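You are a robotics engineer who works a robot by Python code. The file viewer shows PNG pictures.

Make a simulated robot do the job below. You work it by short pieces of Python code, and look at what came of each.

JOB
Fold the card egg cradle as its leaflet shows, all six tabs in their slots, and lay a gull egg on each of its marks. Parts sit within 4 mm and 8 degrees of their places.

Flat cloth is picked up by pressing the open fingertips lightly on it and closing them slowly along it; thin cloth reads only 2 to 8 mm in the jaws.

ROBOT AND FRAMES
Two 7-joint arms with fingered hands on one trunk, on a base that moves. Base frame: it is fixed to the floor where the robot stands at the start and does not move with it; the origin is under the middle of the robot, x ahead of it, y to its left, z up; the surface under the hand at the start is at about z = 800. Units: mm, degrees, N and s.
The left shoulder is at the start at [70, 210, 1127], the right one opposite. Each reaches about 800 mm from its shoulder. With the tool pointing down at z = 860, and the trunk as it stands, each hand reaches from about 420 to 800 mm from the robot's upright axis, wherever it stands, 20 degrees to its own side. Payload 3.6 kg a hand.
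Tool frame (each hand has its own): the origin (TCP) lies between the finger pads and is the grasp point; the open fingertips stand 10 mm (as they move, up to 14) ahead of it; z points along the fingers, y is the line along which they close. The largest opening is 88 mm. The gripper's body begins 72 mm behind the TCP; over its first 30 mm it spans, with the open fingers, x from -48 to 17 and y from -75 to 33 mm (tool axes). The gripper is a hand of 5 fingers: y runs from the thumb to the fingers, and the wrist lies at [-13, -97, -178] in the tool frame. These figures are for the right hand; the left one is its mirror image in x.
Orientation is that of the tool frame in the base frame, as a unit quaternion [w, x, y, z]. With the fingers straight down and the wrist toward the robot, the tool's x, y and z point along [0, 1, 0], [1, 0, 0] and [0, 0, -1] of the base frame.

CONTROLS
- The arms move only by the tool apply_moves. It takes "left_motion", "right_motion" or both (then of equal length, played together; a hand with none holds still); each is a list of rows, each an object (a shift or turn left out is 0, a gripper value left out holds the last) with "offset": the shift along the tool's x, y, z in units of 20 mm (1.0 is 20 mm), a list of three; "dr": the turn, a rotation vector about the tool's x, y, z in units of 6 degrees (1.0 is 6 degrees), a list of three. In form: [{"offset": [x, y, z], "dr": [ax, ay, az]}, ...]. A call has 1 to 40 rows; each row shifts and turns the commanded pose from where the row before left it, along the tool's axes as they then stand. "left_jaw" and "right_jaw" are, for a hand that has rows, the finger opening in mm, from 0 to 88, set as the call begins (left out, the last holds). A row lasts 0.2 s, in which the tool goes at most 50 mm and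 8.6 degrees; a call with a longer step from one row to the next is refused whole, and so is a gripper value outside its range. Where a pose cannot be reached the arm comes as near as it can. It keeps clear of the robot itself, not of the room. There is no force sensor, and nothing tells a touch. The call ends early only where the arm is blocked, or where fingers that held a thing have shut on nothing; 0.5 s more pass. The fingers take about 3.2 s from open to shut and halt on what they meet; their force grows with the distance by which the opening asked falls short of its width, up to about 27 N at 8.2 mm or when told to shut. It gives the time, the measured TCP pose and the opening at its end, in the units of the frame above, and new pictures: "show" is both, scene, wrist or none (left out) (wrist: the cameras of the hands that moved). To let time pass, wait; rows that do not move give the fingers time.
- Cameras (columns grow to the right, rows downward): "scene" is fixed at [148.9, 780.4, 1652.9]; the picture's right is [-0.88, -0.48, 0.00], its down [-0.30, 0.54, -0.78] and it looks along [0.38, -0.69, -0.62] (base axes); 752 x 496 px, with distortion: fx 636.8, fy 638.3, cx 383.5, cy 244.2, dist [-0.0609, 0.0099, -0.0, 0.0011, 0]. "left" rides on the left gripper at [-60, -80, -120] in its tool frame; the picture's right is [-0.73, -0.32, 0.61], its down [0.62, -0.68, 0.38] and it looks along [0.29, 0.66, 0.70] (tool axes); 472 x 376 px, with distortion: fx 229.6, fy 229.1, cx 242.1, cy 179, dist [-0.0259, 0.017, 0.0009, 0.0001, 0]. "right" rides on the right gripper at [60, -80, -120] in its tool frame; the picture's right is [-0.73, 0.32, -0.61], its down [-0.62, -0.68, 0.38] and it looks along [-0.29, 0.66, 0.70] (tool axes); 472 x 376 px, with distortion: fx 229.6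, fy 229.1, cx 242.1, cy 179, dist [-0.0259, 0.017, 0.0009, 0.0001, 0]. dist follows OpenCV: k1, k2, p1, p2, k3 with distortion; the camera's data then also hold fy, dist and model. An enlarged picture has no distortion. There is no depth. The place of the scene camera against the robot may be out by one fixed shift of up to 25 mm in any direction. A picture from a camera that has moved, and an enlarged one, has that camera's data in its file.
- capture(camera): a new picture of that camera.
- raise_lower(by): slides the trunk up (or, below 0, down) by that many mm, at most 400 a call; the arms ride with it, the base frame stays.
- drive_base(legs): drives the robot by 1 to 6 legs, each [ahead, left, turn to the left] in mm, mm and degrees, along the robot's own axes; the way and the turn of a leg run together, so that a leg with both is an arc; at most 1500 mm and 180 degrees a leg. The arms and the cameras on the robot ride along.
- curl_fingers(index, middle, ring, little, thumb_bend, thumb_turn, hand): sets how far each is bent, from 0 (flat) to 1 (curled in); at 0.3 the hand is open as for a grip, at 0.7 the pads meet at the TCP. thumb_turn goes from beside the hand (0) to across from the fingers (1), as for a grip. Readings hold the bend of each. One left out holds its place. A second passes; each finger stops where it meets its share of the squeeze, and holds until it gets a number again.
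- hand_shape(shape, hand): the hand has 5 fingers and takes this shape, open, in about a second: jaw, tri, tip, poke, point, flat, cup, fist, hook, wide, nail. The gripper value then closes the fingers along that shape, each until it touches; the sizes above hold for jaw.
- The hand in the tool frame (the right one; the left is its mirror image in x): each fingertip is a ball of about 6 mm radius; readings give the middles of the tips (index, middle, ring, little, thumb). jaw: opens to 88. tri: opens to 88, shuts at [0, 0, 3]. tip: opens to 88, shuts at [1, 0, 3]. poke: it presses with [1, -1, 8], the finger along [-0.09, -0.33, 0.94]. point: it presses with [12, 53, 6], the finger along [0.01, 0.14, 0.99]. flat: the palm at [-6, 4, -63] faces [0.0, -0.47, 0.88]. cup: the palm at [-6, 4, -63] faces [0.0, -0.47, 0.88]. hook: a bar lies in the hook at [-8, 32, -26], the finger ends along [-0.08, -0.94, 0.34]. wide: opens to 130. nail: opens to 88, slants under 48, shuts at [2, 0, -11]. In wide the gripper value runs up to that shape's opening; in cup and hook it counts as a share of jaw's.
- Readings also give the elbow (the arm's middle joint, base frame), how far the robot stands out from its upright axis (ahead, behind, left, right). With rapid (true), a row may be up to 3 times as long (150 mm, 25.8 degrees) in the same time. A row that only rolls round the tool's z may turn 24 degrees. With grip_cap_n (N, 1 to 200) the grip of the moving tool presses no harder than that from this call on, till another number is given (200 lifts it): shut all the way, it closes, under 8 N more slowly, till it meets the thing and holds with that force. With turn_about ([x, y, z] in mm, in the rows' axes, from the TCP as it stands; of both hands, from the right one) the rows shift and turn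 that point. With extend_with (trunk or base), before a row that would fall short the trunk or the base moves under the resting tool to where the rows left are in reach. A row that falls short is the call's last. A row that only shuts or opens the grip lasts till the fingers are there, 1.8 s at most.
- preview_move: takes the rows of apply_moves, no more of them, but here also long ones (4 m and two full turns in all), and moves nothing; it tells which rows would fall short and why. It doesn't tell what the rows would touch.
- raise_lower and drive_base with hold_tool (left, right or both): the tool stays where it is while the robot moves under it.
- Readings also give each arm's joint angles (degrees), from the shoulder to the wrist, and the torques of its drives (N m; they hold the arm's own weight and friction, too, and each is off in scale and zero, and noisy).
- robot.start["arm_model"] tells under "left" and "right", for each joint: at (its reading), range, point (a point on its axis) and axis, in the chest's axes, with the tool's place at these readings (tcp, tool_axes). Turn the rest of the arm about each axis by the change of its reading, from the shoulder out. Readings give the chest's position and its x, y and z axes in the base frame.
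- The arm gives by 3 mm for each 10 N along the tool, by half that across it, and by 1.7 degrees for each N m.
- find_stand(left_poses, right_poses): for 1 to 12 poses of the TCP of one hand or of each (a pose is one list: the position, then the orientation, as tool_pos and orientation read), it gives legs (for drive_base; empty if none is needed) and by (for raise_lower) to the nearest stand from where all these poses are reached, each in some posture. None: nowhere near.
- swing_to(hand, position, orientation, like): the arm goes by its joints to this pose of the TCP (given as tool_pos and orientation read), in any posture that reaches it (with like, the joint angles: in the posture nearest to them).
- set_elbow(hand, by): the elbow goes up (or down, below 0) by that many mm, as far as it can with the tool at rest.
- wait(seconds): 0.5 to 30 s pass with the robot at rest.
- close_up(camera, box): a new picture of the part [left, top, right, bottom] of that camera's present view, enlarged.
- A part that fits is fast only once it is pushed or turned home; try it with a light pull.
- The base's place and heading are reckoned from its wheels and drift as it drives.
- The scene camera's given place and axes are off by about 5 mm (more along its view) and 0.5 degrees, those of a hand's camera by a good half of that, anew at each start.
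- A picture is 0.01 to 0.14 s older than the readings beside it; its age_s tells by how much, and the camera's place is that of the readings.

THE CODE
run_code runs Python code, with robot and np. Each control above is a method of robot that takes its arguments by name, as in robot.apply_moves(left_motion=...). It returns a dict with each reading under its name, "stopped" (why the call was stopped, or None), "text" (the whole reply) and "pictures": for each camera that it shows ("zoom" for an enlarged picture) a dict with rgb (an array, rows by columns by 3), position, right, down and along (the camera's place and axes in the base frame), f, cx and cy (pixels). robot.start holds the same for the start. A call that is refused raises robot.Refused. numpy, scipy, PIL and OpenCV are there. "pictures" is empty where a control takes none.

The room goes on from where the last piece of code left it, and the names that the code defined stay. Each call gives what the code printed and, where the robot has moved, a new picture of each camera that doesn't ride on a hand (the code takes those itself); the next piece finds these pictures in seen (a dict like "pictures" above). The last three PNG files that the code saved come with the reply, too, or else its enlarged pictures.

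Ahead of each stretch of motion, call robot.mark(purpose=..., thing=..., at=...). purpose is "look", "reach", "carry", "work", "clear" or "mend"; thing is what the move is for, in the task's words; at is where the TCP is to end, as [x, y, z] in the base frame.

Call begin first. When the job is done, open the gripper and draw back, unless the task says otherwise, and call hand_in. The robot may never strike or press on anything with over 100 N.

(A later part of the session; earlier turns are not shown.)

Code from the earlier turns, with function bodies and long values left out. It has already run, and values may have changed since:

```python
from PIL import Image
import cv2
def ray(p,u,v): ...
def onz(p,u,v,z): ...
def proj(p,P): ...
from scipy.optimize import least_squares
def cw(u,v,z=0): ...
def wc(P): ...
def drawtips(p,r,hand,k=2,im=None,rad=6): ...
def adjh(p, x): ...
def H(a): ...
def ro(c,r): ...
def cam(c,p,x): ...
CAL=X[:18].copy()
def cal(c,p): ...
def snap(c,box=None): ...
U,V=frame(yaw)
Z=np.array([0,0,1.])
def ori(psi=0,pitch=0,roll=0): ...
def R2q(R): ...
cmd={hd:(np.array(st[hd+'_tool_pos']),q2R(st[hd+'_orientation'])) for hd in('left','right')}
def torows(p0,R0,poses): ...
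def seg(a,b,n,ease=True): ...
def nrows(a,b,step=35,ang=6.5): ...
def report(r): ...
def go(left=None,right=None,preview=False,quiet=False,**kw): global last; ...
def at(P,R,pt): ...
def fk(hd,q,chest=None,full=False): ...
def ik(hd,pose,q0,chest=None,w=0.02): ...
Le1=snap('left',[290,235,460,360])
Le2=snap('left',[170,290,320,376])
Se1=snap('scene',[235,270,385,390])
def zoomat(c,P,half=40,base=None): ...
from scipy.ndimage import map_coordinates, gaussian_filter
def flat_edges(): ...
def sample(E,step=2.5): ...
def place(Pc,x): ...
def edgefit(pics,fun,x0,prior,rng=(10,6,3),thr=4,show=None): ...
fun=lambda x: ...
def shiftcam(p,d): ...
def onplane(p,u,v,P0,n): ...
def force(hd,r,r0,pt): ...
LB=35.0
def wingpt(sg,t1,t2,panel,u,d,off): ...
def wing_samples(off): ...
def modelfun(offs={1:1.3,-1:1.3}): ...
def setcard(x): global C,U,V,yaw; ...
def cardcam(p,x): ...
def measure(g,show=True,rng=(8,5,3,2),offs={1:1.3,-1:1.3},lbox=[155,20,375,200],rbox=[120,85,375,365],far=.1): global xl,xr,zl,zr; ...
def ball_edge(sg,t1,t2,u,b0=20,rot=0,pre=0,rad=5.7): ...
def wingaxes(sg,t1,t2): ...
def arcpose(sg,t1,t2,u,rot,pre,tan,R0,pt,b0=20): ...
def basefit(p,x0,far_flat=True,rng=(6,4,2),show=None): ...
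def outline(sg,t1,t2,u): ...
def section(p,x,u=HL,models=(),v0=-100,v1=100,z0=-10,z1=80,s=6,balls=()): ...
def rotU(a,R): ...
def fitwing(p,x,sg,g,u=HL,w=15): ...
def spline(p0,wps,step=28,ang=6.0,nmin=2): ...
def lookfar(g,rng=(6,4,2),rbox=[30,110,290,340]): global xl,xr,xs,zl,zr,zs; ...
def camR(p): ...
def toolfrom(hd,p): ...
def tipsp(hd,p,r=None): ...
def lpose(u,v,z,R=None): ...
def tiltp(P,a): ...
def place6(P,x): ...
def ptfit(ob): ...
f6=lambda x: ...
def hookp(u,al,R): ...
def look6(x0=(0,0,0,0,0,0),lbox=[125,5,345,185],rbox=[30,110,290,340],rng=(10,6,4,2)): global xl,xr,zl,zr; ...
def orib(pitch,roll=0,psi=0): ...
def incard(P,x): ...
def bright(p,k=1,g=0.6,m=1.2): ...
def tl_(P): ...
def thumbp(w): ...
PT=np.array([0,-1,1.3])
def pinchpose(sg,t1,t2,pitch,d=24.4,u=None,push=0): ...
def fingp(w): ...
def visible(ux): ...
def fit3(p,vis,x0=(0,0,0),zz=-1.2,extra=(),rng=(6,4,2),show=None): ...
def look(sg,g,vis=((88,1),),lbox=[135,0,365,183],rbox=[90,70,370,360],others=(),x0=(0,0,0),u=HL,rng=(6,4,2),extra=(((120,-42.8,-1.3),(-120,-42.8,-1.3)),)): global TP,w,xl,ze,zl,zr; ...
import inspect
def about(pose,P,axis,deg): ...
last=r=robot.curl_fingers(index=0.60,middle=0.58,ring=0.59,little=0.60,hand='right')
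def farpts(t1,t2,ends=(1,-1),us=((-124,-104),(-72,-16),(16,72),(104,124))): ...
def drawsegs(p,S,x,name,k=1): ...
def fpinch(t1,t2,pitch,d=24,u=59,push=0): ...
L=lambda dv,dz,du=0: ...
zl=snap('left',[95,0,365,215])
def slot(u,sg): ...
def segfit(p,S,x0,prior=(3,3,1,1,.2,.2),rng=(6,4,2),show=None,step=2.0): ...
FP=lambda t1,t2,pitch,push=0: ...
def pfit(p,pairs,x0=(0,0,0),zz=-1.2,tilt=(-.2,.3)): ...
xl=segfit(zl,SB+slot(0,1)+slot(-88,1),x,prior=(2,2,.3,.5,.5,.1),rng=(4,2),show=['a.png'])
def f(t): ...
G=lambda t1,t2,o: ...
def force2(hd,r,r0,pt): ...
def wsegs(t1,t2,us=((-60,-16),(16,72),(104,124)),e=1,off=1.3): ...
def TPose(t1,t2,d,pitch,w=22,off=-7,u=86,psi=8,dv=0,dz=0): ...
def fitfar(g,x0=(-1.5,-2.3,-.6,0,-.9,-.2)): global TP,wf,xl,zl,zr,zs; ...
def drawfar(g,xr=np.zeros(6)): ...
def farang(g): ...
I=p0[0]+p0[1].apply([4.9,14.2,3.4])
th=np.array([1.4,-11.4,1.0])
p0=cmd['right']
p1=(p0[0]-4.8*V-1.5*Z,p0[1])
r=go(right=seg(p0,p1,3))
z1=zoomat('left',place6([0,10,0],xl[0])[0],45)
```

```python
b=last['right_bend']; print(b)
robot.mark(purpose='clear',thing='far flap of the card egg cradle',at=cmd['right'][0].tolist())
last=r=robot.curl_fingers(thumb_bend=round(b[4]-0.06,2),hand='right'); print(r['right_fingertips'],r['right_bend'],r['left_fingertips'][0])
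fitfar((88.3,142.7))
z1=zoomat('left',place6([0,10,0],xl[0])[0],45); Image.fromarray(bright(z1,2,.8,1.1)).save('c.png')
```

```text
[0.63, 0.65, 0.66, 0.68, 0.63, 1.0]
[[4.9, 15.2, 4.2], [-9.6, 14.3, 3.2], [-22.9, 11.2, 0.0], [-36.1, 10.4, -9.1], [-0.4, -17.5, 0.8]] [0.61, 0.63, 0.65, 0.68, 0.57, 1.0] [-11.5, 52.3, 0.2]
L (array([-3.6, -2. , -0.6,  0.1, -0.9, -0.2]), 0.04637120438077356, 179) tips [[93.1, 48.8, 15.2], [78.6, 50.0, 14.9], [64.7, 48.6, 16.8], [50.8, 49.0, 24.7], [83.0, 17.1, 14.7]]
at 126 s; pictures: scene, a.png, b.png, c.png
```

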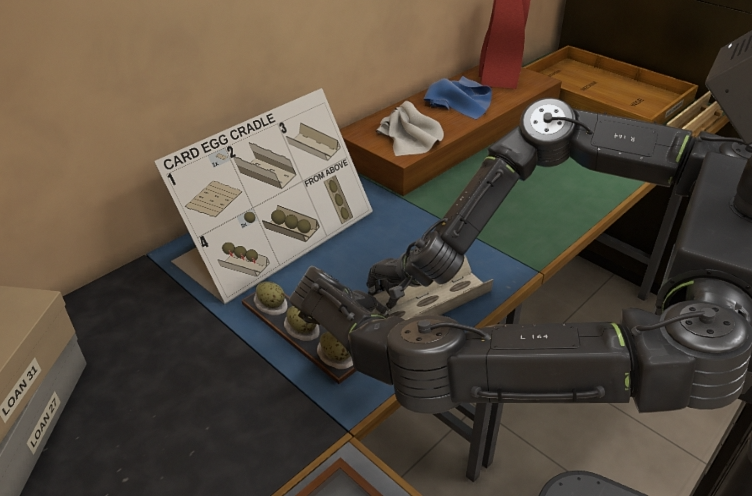

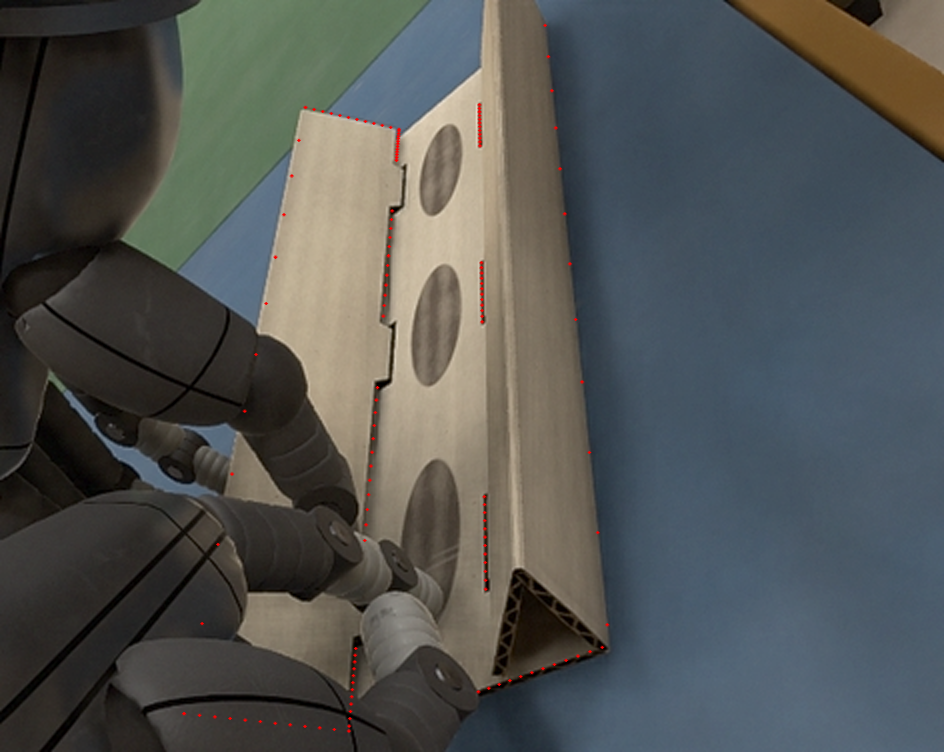

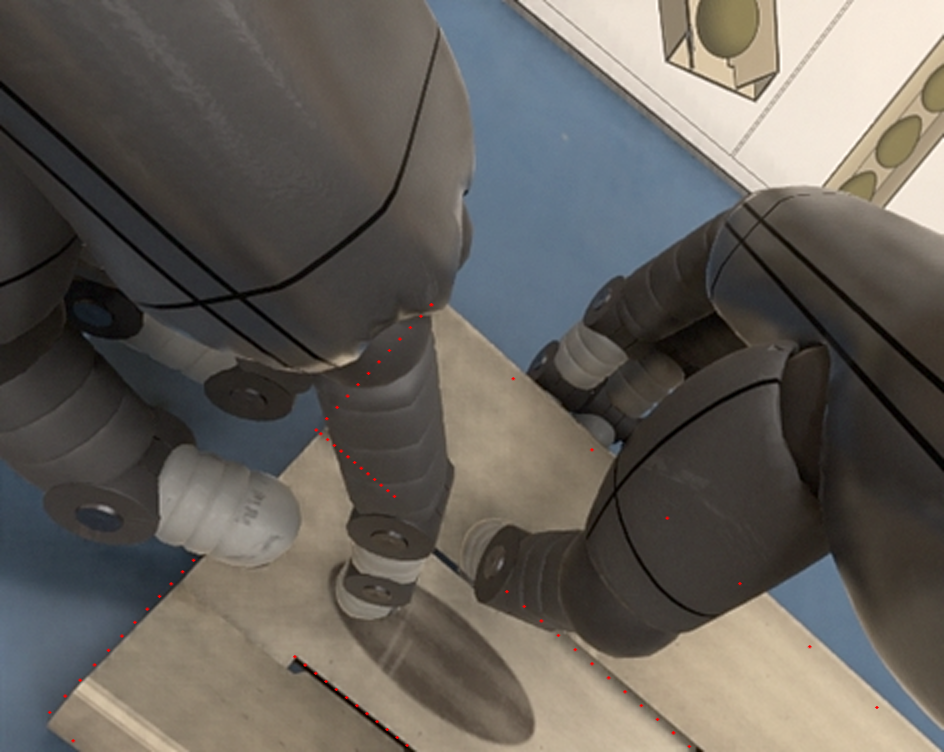

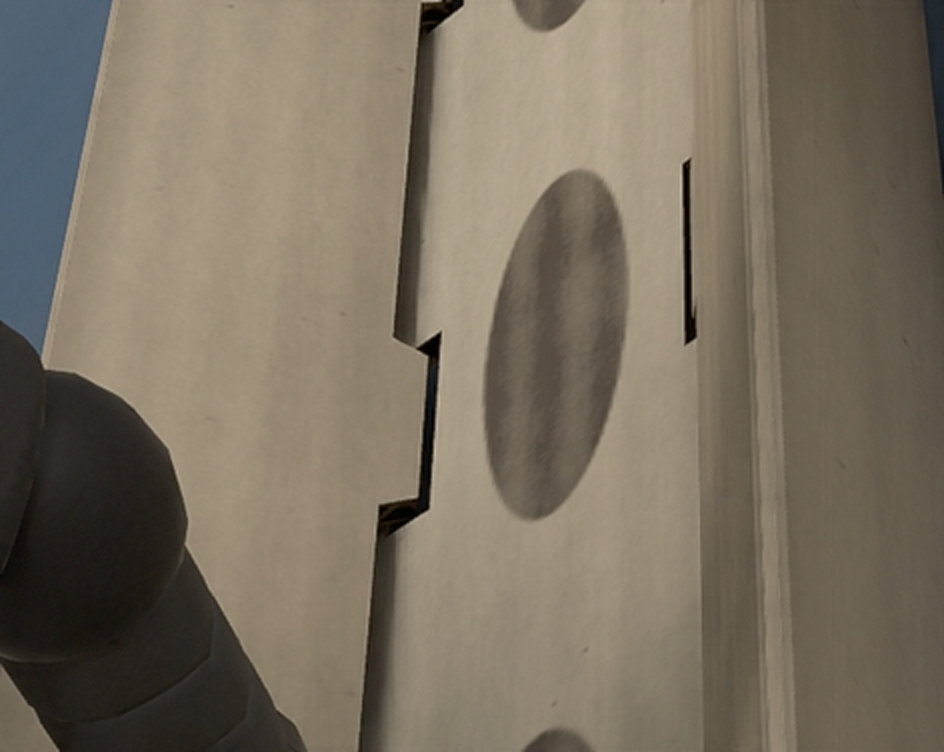

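```python
z1=zoomat('left',place6([0,17,0],xl[0])[0],20); Image.fromarray(bright(z1,2,.7,1.2)).save('a.png')
z2=zoomat('scene',cw(-100,0,10),34); Image.fromarray(bright(z2,2,.7,1.2)).save('b.png')
z3=zoomat('right',cw(0,0,0),36); Image.fromarray(bright(z3,2,.7,1.2)).save('c.png')
print(wc(z1['position']),wc(z2['position']),wc(z3['position']))
print(force2('right',last,[15,0,4,-.3,-.2,.3,.1],PT)[0])
```

```text
[ 199.4 -100.9  117.8] [ 561.6 -720.9  858. ] [122.9 -64.6 132.3]
[ 1.1 -2.6 -0.5]
at 126 s; pictures: a.png, b.png, c.png
```

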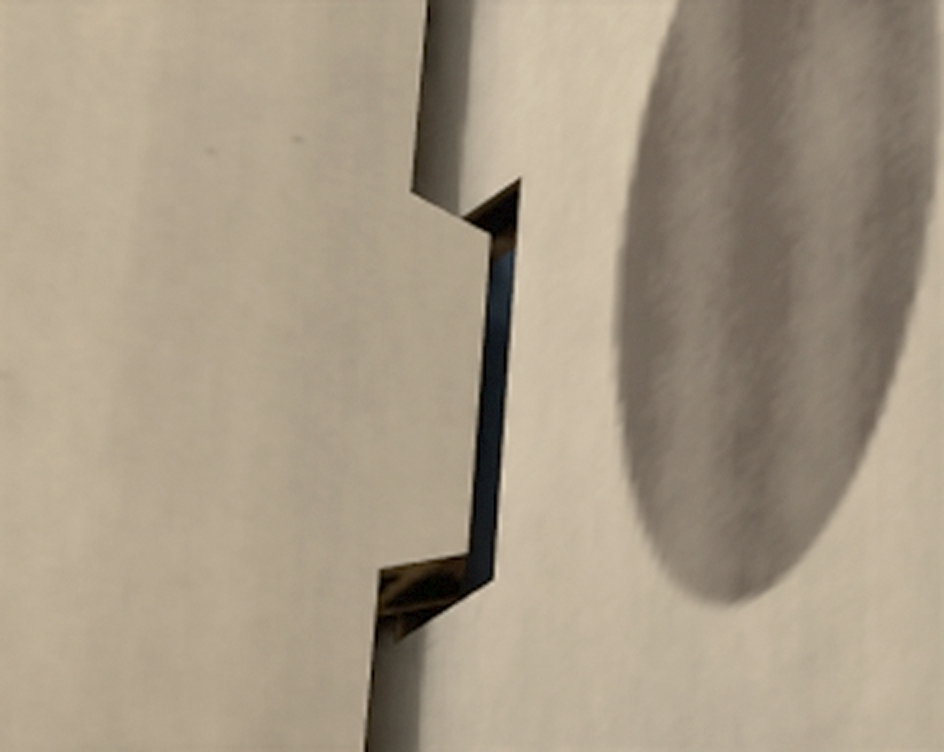

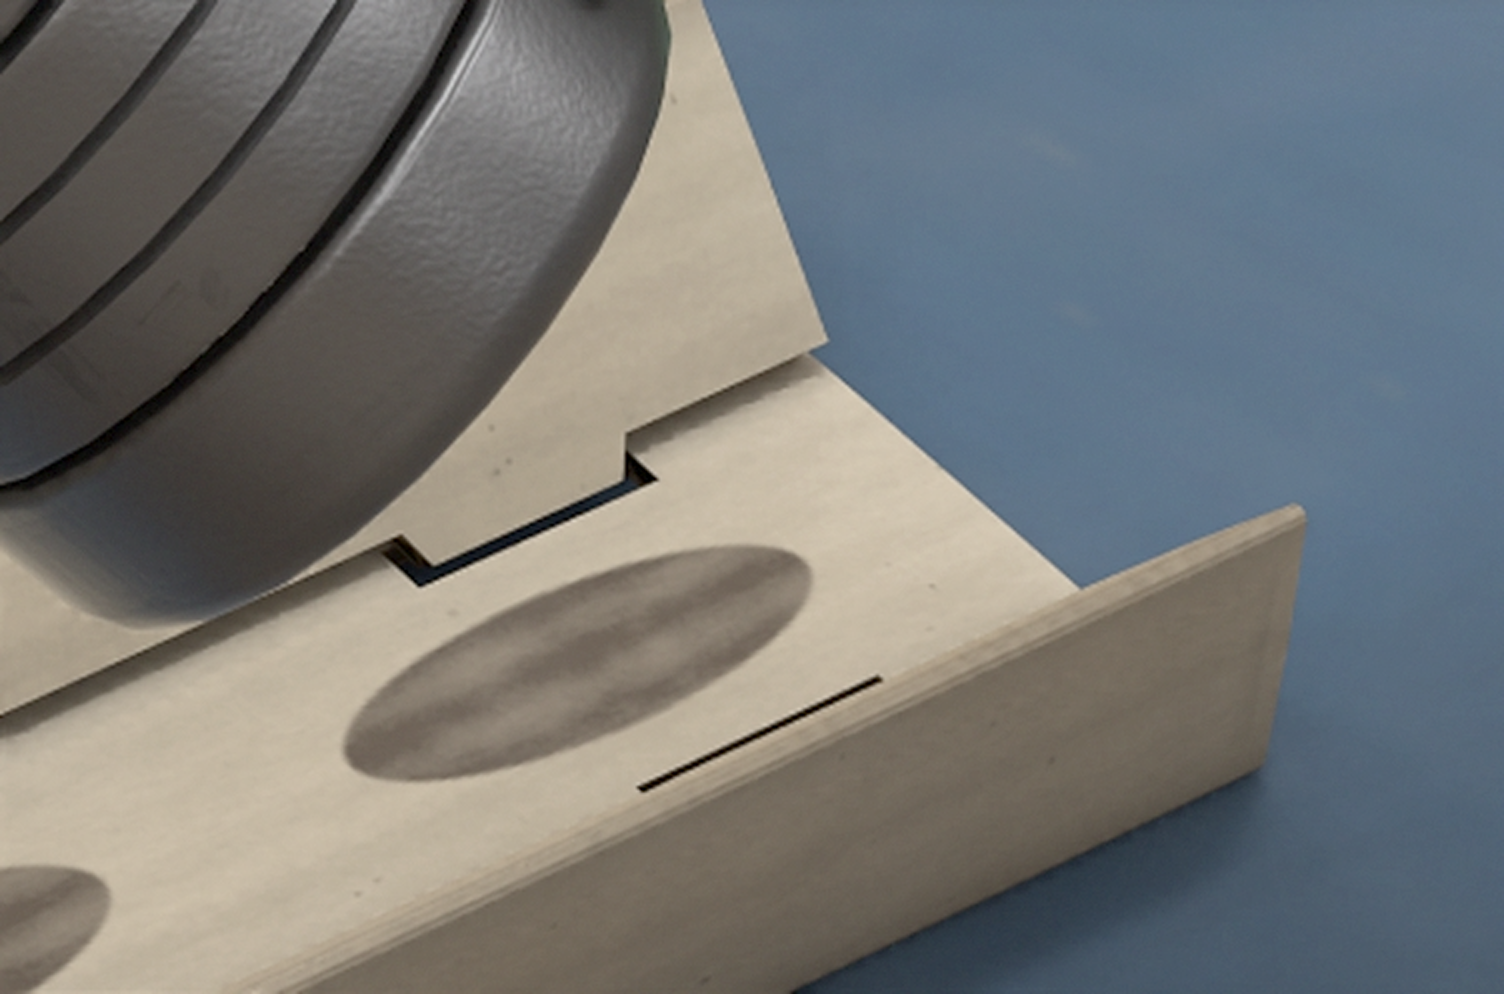

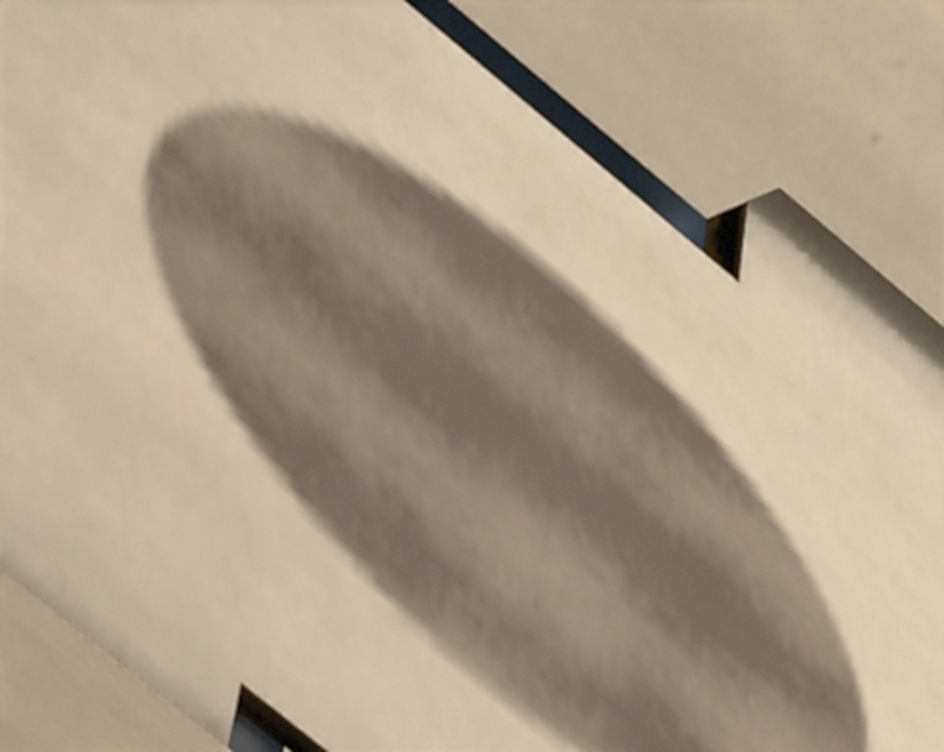

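```python
def tabdepth(p,u,sg,slotpx,tabpx,rootpx=None):
    # slot corners fix the local shift, the tab corners (symmetric about the slot's middle) give v and z
    S=np.array([(u-14,sg*16.1,0),(u+14,sg*16.1,0)])
    s=least_squares(lambda y:(proj(p,place6(S,[y[0],y[1],0,y[2],0,0]))-[H(a) for a in slotpx]).ravel(),[0,0,0]); x=[*s.x[:2],0,s.x[2],0,0]
    out=[s.x.round(2),s.fun.round(1)]
    for px in (tabpx,rootpx):
        if px:
            t=least_squares(lambda y:(proj(p,place6([(u-y[0],y[1],y[2]),(u+y[0],y[1],y[2])],x))-[H(a) for a in px]).ravel(),[11,sg*17,0]); out+= [t.x.round(2).tolist(),t.fun.round(1)]
    return out
print(tabdepth(z1,0,1,[(521,178),(493,578)],[(490,234),(468,553)],[(412,191),(380,570)]))
print(tabdepth(z2,-88,1,[(658,479),(419,587)],[(625,479),(429,567)],[(626,435),(400,535)]))
z4=zoomat('right',cw(88,-17,0),36); Image.fromarray(bright(z4,2,.7,1.2)).save('a.png')
z5=zoomat('left',place6([88,-17,0],xl[0])[0],26); Image.fromarray(bright(z5,2,.7,1.2)).save('b.png')
```

```text
[array([-2.2, -2.8,  0.5]), array([-1.3, -1.8,  1.1,  1.6]), [10.99, 17.77, 0.03], array([-0.6, -0. ,  0.6,  0. ]), [13.05, 20.25, 2.96], array([-1.1, -0.1,  1. ,  0.1])]
[array([-0.7, -0.1,  0.1]), array([ 0.3, -0.3, -0.3,  0.3]), [11.4, 17.83, -0.07], array([-0.1, -0.2,  0.1,  0.2]), [13.12, 20.23, 2.83], array([-0.2, -0.5,  0.2,  0.5])]
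at 126 s; pictures: a.png, b.png
```

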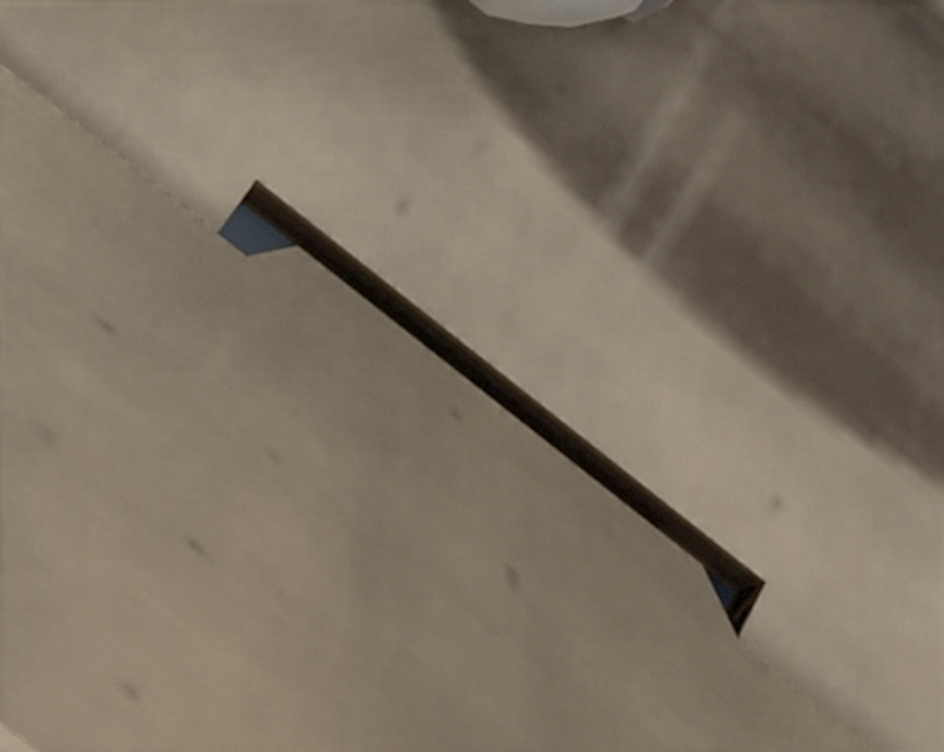

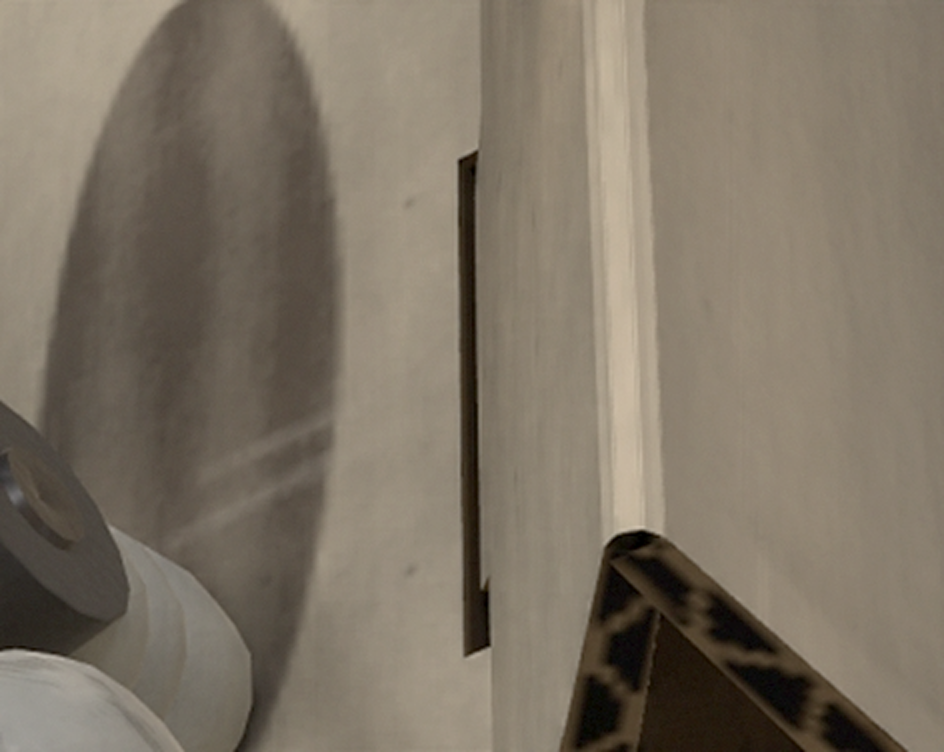

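```python
print(tabdepth(z4,88,-1,[(766,583),(257,180)],[(704,566),(297,245)]))
for t in [(86,144),(87,143.5),(88.3,142.7),(90,142)]: print(t,wingpt(1,*t,2,0,np.array([LB,LB+3.8]),-1.3).round(2).tolist(),wingpt(1,*t,2,0,np.array([LB,LB+3.8]),1.3).round(2).tolist())
```

```text
[array([-1.6, -0.1, -0.2]), array([-1.7, -0.9,  1.5,  1. ]), [11.22, -17.18, 0.24], array([-0.2,  0.2,  0.2, -0.2])]
(86, 144) [[0.0, 20.13, 3.15], [0.0, 17.69, 0.24]] [[0.0, 22.13, 1.48], [0.0, 19.68, -1.43]]
(87, 143.5) [[0.0, 19.83, 2.98], [0.0, 17.41, 0.05]] [[0.0, 21.84, 1.32], [0.0, 19.42, -1.61]]
(88.3, 142.7) [[0.0, 19.37, 2.8], [0.0, 16.98, -0.15]] [[0.0, 21.39, 1.17], [0.0, 19.0, -1.78]]
(90, 142) [[0.0, 18.93, 2.42], [0.0, 16.59, -0.57]] [[0.0, 20.98, 0.82], [0.0, 18.64, -2.18]]
at 126 s; pictures: none, as the robot has not moved
```

```python
p0=cmd['right']; p1=(p0[0]-3.5*V+1.0*Z,p0[1])
robot.mark(purpose='work',thing='far flap tabs into their slots',at=p1[0].tolist())
r=go(right=seg(p0,p1,2)); print(r['right_fingertips'],force2('right',last,[15,0,4,-.3,-.2,.3,.1],PT)[0])
z1=zoomat('left',place6([0,17,0],xl[0])[0],20); Image.fromarray(bright(z1,2,.7,1.2)).save('a.png')
```

```text
t 127.4 stopped None
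left tcp(card) [152.8 -11.1   2.6] err [-2.5  2.3 10.9] rot err [-2.3, -0.24, -0.27] w 0.2
   q [80.4, 27.1, -102.9, 58.0, 133.6, -58.6, -81.9] tau [5.83, 2.97, -3.51, -2.28, -3.09, 0.06, -0.48]
right tcp(card) [86.1 32.4 16.9] err [-1.8  3.   1.1] rot err [-0.24, -0.08, 0.0] w 19.4
   q [93.6, 1.9, -122.5, 81.2, 52.1, -68.3, 119.5] tau [14.56, -2.06, 6.11, 2.29, 0.11, 0.48, 0.14]
[[5.0, 15.4, 4.3], [-9.6, 14.3, 3.2], [-23.1, 12.4, 1.5], [-36.6, 11.0, -10.1], [-0.4, -17.5, 0.8]] [-2.5 -7.5  4.4]
at 127 s; pictures: scene, a.png
```

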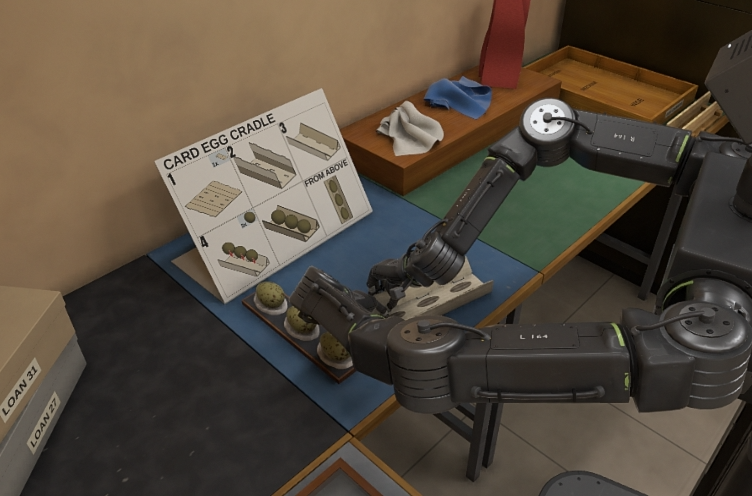

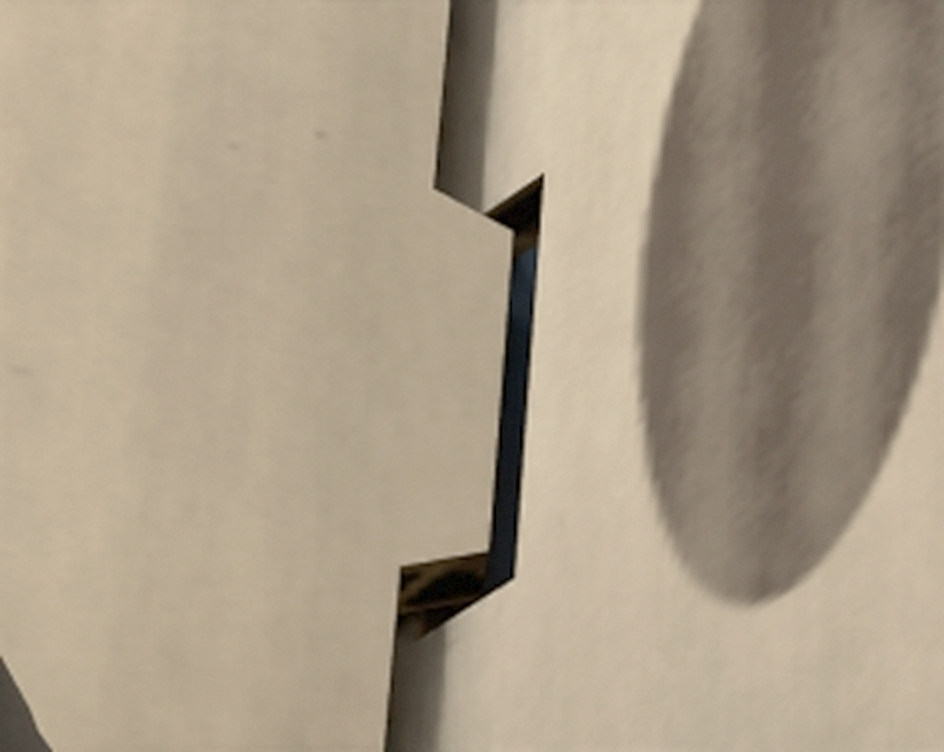

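```python
for n in ('Le1','Le2','Se1','Zl3','Zr3','Ze'):
    p=globals()[n]; print(n,p['rgb'].shape,np.round(p['position'],1),p['f'])
Image.fromarray(bright(Le1,2,.8,1.2)).save('a.png');Image.fromarray(bright(Le2,2,.8,1.2)).save('b.png');Image.fromarray(bright(Se1,2,.8,1.2)).save('c.png')
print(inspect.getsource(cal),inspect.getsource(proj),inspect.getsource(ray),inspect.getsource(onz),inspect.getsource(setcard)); print(CAL)
```

```text
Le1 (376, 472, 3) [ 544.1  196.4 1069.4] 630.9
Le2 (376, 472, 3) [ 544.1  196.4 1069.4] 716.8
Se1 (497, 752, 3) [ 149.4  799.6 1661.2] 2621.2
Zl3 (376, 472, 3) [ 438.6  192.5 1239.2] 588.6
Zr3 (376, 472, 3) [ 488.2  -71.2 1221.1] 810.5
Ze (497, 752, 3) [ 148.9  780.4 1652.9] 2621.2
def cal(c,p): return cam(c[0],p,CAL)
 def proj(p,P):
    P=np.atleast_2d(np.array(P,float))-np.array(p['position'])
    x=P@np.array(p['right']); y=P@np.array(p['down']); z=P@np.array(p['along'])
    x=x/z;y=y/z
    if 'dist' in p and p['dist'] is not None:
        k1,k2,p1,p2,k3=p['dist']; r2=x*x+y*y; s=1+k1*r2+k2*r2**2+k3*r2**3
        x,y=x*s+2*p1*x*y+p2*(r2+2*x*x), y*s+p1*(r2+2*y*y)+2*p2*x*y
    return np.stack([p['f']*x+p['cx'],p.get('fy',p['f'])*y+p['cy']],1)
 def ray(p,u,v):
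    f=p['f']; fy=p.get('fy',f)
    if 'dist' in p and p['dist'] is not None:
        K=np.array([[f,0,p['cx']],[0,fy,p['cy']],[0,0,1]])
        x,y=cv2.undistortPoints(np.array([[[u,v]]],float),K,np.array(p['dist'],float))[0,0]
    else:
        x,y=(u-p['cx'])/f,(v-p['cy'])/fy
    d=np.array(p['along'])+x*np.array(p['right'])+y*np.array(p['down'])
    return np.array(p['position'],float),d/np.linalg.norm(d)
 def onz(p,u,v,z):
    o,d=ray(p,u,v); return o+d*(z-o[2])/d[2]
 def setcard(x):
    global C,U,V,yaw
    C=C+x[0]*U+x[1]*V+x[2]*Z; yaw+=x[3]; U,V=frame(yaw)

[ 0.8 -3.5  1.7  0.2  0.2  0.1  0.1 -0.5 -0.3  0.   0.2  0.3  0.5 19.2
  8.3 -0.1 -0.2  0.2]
at 127 s; pictures: a.png, b.png, c.png
```

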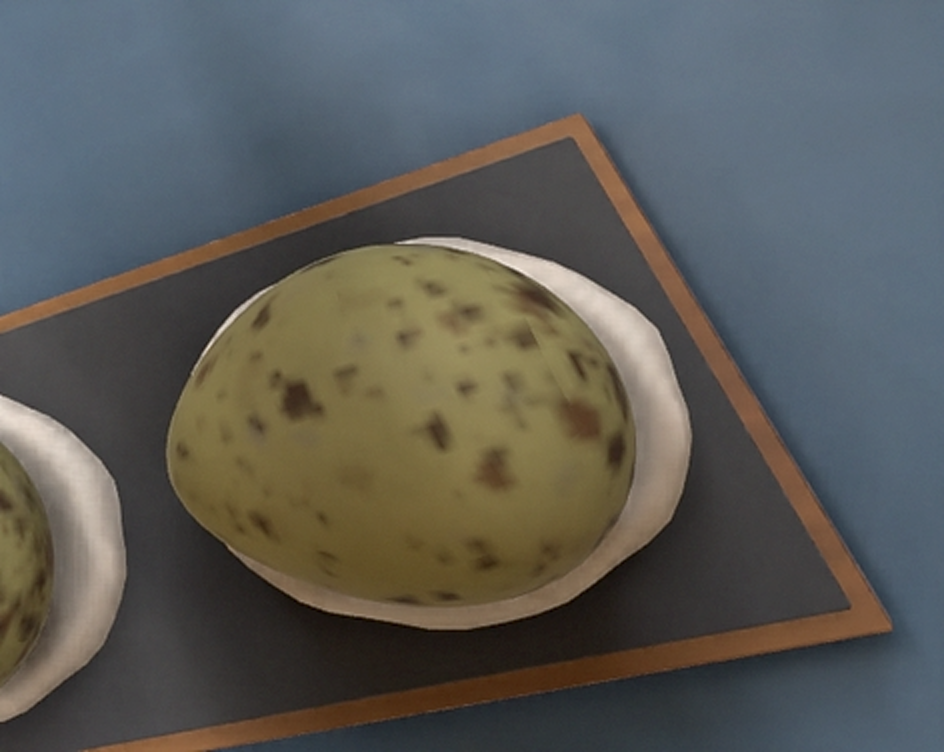

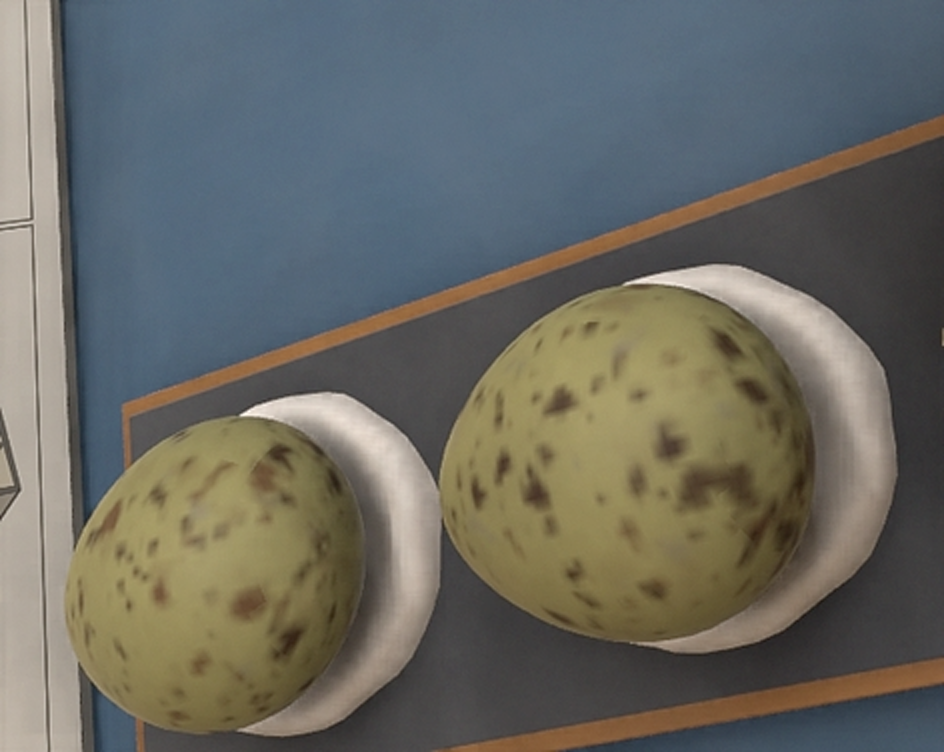

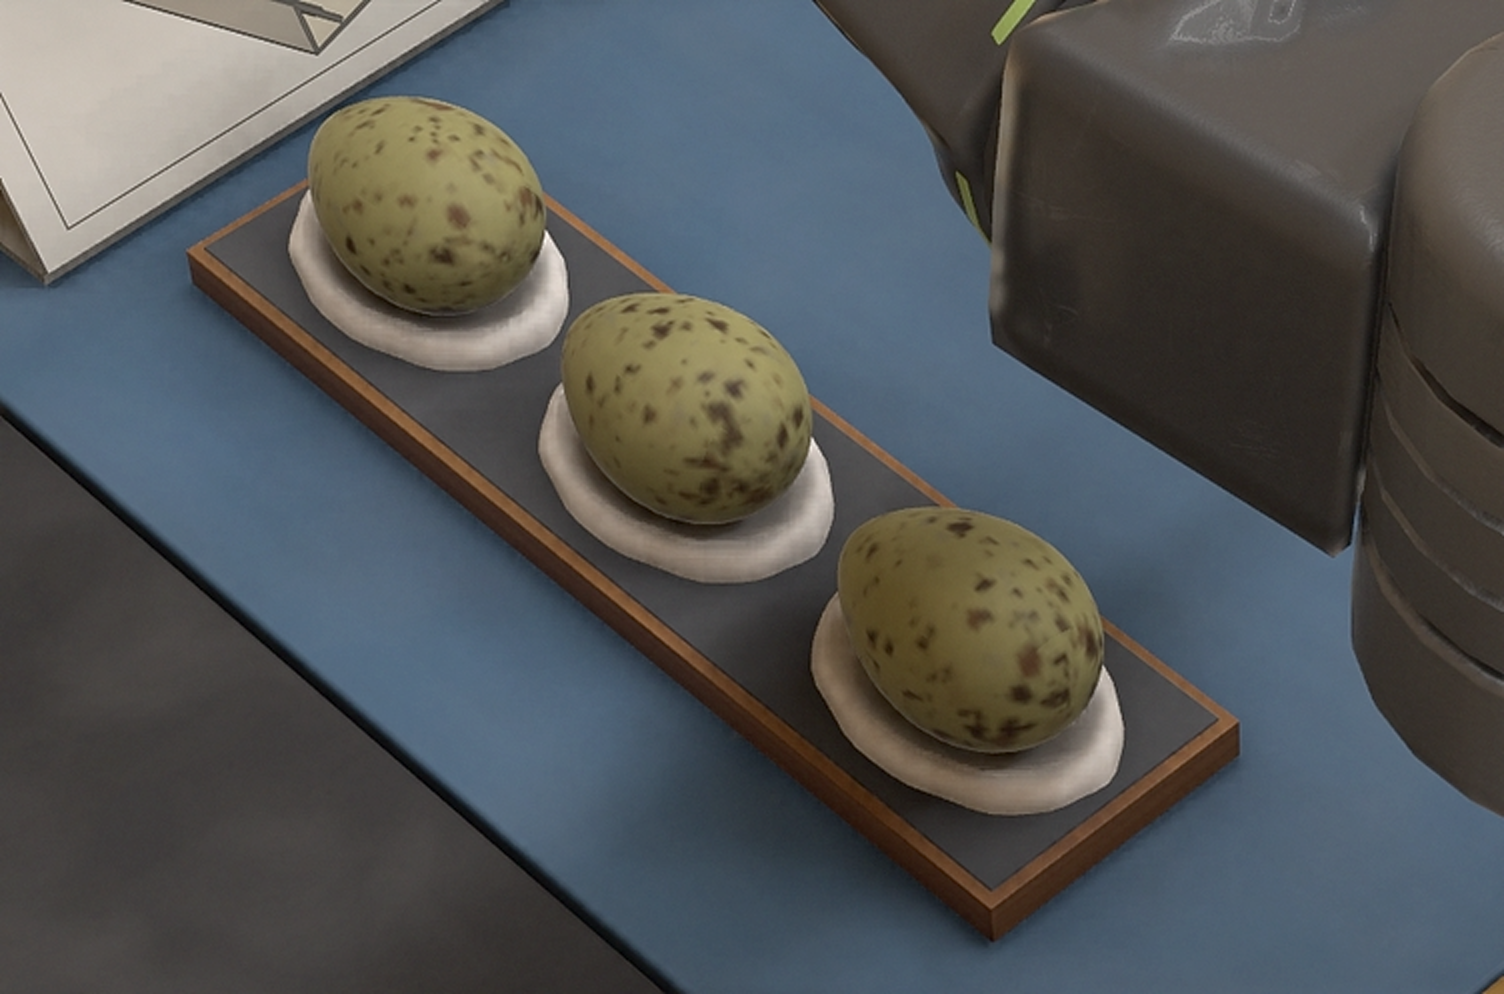

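```python
TH=np.linspace(0,np.pi,361); EX=-np.cos(TH)
def prof(sh): L,Rr,k,k2=sh; return EX*L/2,Rr*np.sin(TH)*(1-k*EX+k2*EX**2)
def eaxis(e): a,b=np.radians(e[3:5]); return np.array([np.cos(a)*np.cos(b),np.sin(a)*np.cos(b),np.sin(b)])
def support(e,sh,N,pts=False):
    ax=eaxis(e); x,r=prof(sh); na=N@ax; Np=N-na[:,None]*ax; nr=np.linalg.norm(Np,axis=1)
    S=na[:,None]*x+nr[:,None]*r
    if not pts: return S.max(1)
    k=S.argmax(1); return np.array(e[:3])+x[k,None]*ax+r[k,None]*Np/nr[:,None]
def esil(p,e,sh,n=120):
    o=np.array(p['position']); d=np.array(e[:3])-o; D=np.linalg.norm(d); d/=D
    a=np.cross(d,Z+.01);a/=np.linalg.norm(a);b=np.cross(d,a); t=np.linspace(0,2*np.pi,n,endpoint=False)
    M=np.cos(t)[:,None]*a+np.sin(t)[:,None]*b; s=np.full(n,25/D)
    for i in range(6):
        N=M*np.sqrt(1-s*s)[:,None]-d*s[:,None]; s=support(e,sh,N)/D
    return support(e,sh,N,True),N
def olive(p):
    I=gaussian_filter(p['rgb'].astype(float),(.7,.7,0)); return (I[...,1]-I[...,2])/(I[...,1]+12)
def eobs(p,e,sh,w,thr=0.16):
    P,N=esil(p,e,sh); a=proj(p,P); t=np.roll(a,-2,0)-np.roll(a,2,0); t/=np.linalg.norm(t,axis=1)[:,None]
    nn=np.stack([t[:,1],-t[:,0]],1); nn*=np.sign(((a-a.mean(0))*nn).sum(1))[:,None]
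    s=np.arange(-w-3,w+3.01,.25); Q=a[:,None]+s[None,:,None]*nn[:,None]
    I=map_coordinates(olive(p),[Q[...,1],Q[...,0]],order=1,mode='nearest'); D=I[:,:-16]-I[:,16:]
    k=D.argmax(1); i=np.arange(len(k)); Hh,W=p['rgb'].shape[:2]
    ok=(D.max(1)>thr)&(k>1)&(k<D.shape[1]-2)&(I[i,k]>0.3)&(a[:,0]>5)&(a[:,1]>5)&(a[:,0]<W-6)&(a[:,1]<Hh-6)
    col=np.stack([map_coordinates(p['rgb'][...,c].astype(float),[Q[...,1],Q[...,0]],order=1,mode='nearest') for c in range(3)],-1)
    g=np.linalg.norm(gaussian_filter(col,(0,2.5,0),order=(0,1,0),mode='nearest'),axis=2); g[np.abs(np.arange(len(s))[None]-(k+8)[:,None])>8]=0
    q=Q[i,g.argmax(1)][ok]; out=[]
    for qq,tt,n0 in zip(q,t[ok],N[ok]):
        n=np.cross(ray(p,*(qq-tt))[1],ray(p,*(qq+tt))[1]); n/=np.linalg.norm(n); out.append(n*np.sign(n@n0))
    return np.array(out).reshape(-1,3),q
def eggfit(pics,e0,sh0,pe=(20,20,20,20,20),ps=(5,3,.2,.2),rng=(20,8,3,2),show=None):
    x0=np.r_[e0,sh0].astype(float); x=x0.copy(); pr=np.r_[pe,ps].astype(float); free=pr>0
    for w in rng:
        ob=[eobs(p,x[:5],x[5:],w) for p in pics]
        def f(y):
            z=x0.copy(); z[free]=y
            return np.concatenate([N@(z[:3]-p['position'])+support(z[:5],z[5:],N) for p,(N,q) in zip(pics,ob) if len(N)]+[(y-x0[free])/pr[free]*.3])
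        s=least_squares(f,x[free],loss='soft_l1' if w>3 else 'cauchy',f_scale=max(.15,w/15)); x[free]=s.x
    for p,(N,q),nm in zip(pics,ob,show or []):
        im=bright(p,2,.8,1.2).copy()
        for u,v in proj(p,esil(p,x[:5],x[5:])[0]): cv2.circle(im,(int(u*2+1),int(v*2+1)),1,(255,0,0),-1)
        for u,v in q: cv2.circle(im,(int(u*2+1),int(v*2+1)),2,(0,255,255),1)
        Image.fromarray(im).save(nm)
    print(np.round(x,2).tolist(),'n',[len(N) for N,q in ob],'res',round(float(np.median(np.abs(s.fun))),3))
    return x[:5],x[5:]
def tri2(obs):
    A=np.zeros((3,3));b=np.zeros(3)
    for p,px in obs:
        o,d=ray(p,*H(px)); M=np.eye(3)-np.outer(d,d); A+=M; b+=M@o
    return np.linalg.solve(A,b)
EG=[]
for i,(p,a,b) in enumerate([(Le1,(402,425),(971,630)),(Le2,(628,462),(687,408)),(Le2,(215,573),(427,206))]):
    c=tri2([(p,a),(Se1,b)]); EG.append(eggfit([p,Se1],[*c,-15,0],[69,24,.12,0],show=['abc'[i]+'.png']))
```

```text
[593.65, 172.38, 839.35, -8.3, -8.49, 69.98, 23.56, 0.1, 0.01] n [41, 25] res 0.067
[690.98, 142.67, 826.78, -16.5, -20.11, 86.92, 22.8, 0.32, -0.05] n [65, 17] res 0.052
[782.87, 116.79, 824.49, -15.65, -3.6, 68.4, 23.88, 0.2, -0.02] n [48, 4] res 0.054
at 127 s; pictures: a.png, b.png, c.png
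```

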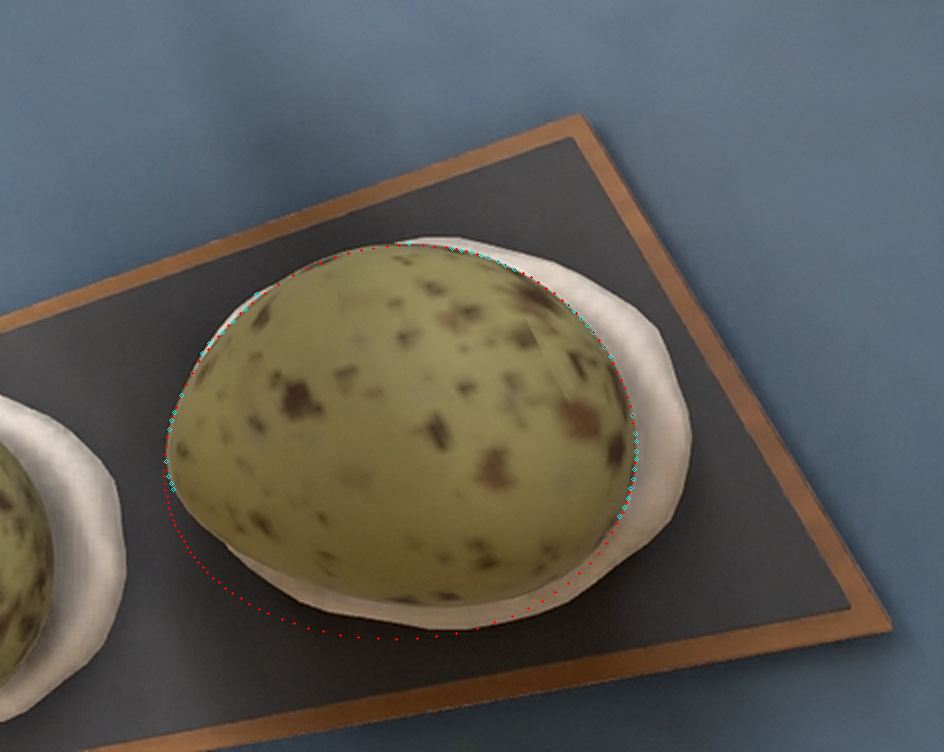

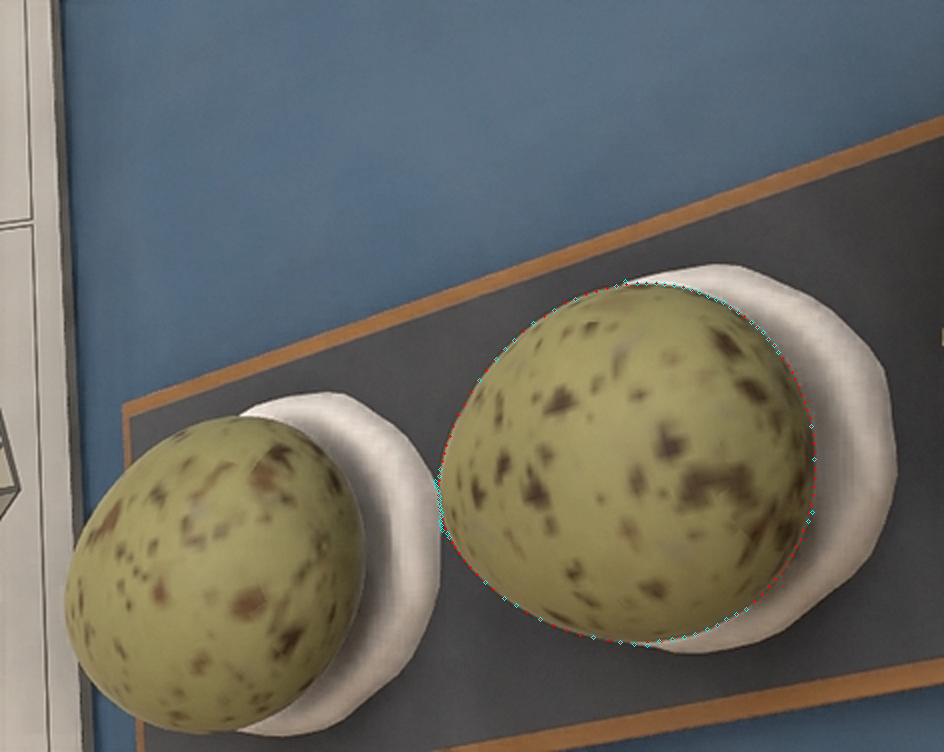

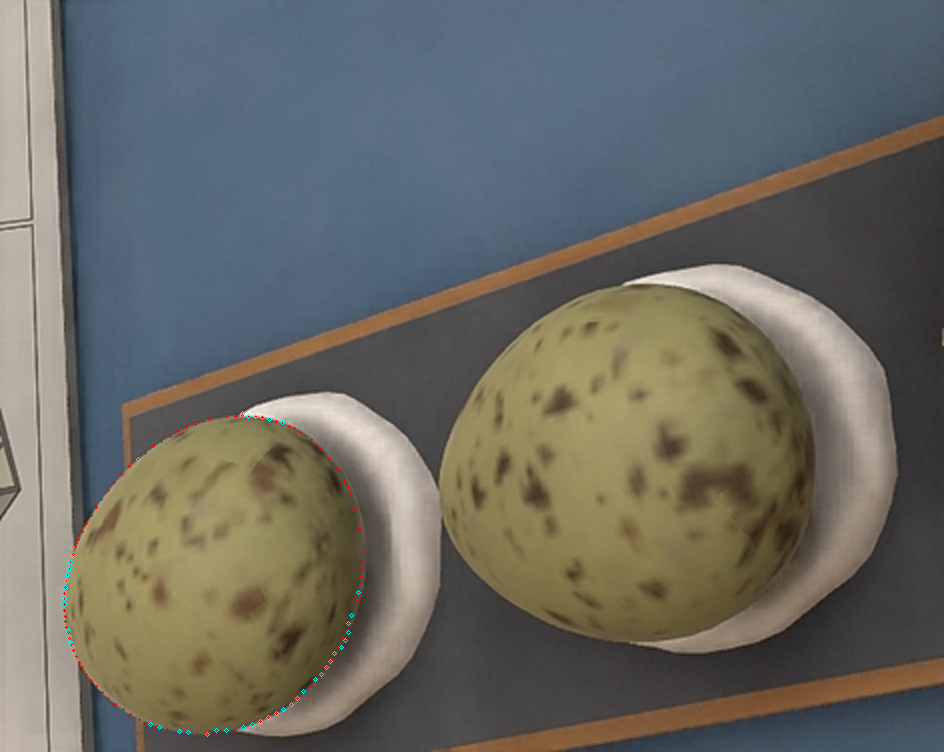

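```python
def maps(p):
    I=gaussian_filter(p['rgb'].astype(float),(.7,.7,0)); a=(I[...,1]-I[...,2])/(I[...,1]+12); b=(1.6*I[...,1]-I[...,2]-.6*I[...,0])/(I[...,1]+12)
    return np.hstack([np.clip(a*400+40,0,255),np.clip(b*400+40,0,255)]).astype(np.uint8)
Image.fromarray(maps(Le1)).save('a.png');Image.fromarray(maps(Se1)).save('b.png')
print(Le1['rgb'][296:312,215]); print(Se1['rgb'][330,420:440])
```

```text
[[52 38 17]
 [54 41 20]
 [56 43 21]
 [59 45 23]
 [62 48 26]
 [59 47 25]
 [58 45 25]
 [69 54 36]
 [82 66 48]
 [82 66 48]
 [84 67 49]
 [85 68 49]
 [89 72 53]
 [89 71 52]
 [90 72 53]
 [89 70 51]]
[[59 47 32]
 [57 44 30]
 [54 42 29]
 [52 41 27]
 [49 37 24]
 [48 36 24]
 [43 31 20]
 [40 29 19]
 [37 27 17]
 [29 20  9]
 [44 35 23]
 [46 37 23]
 [48 38 23]
 [42 32 16]
 [47 37 19]
 [49 39 22]
 [38 29 13]
 [35 26 10]
 [48 38 21]
 [49 40 20]]
at 127 s; pictures: a.png, b.png
```

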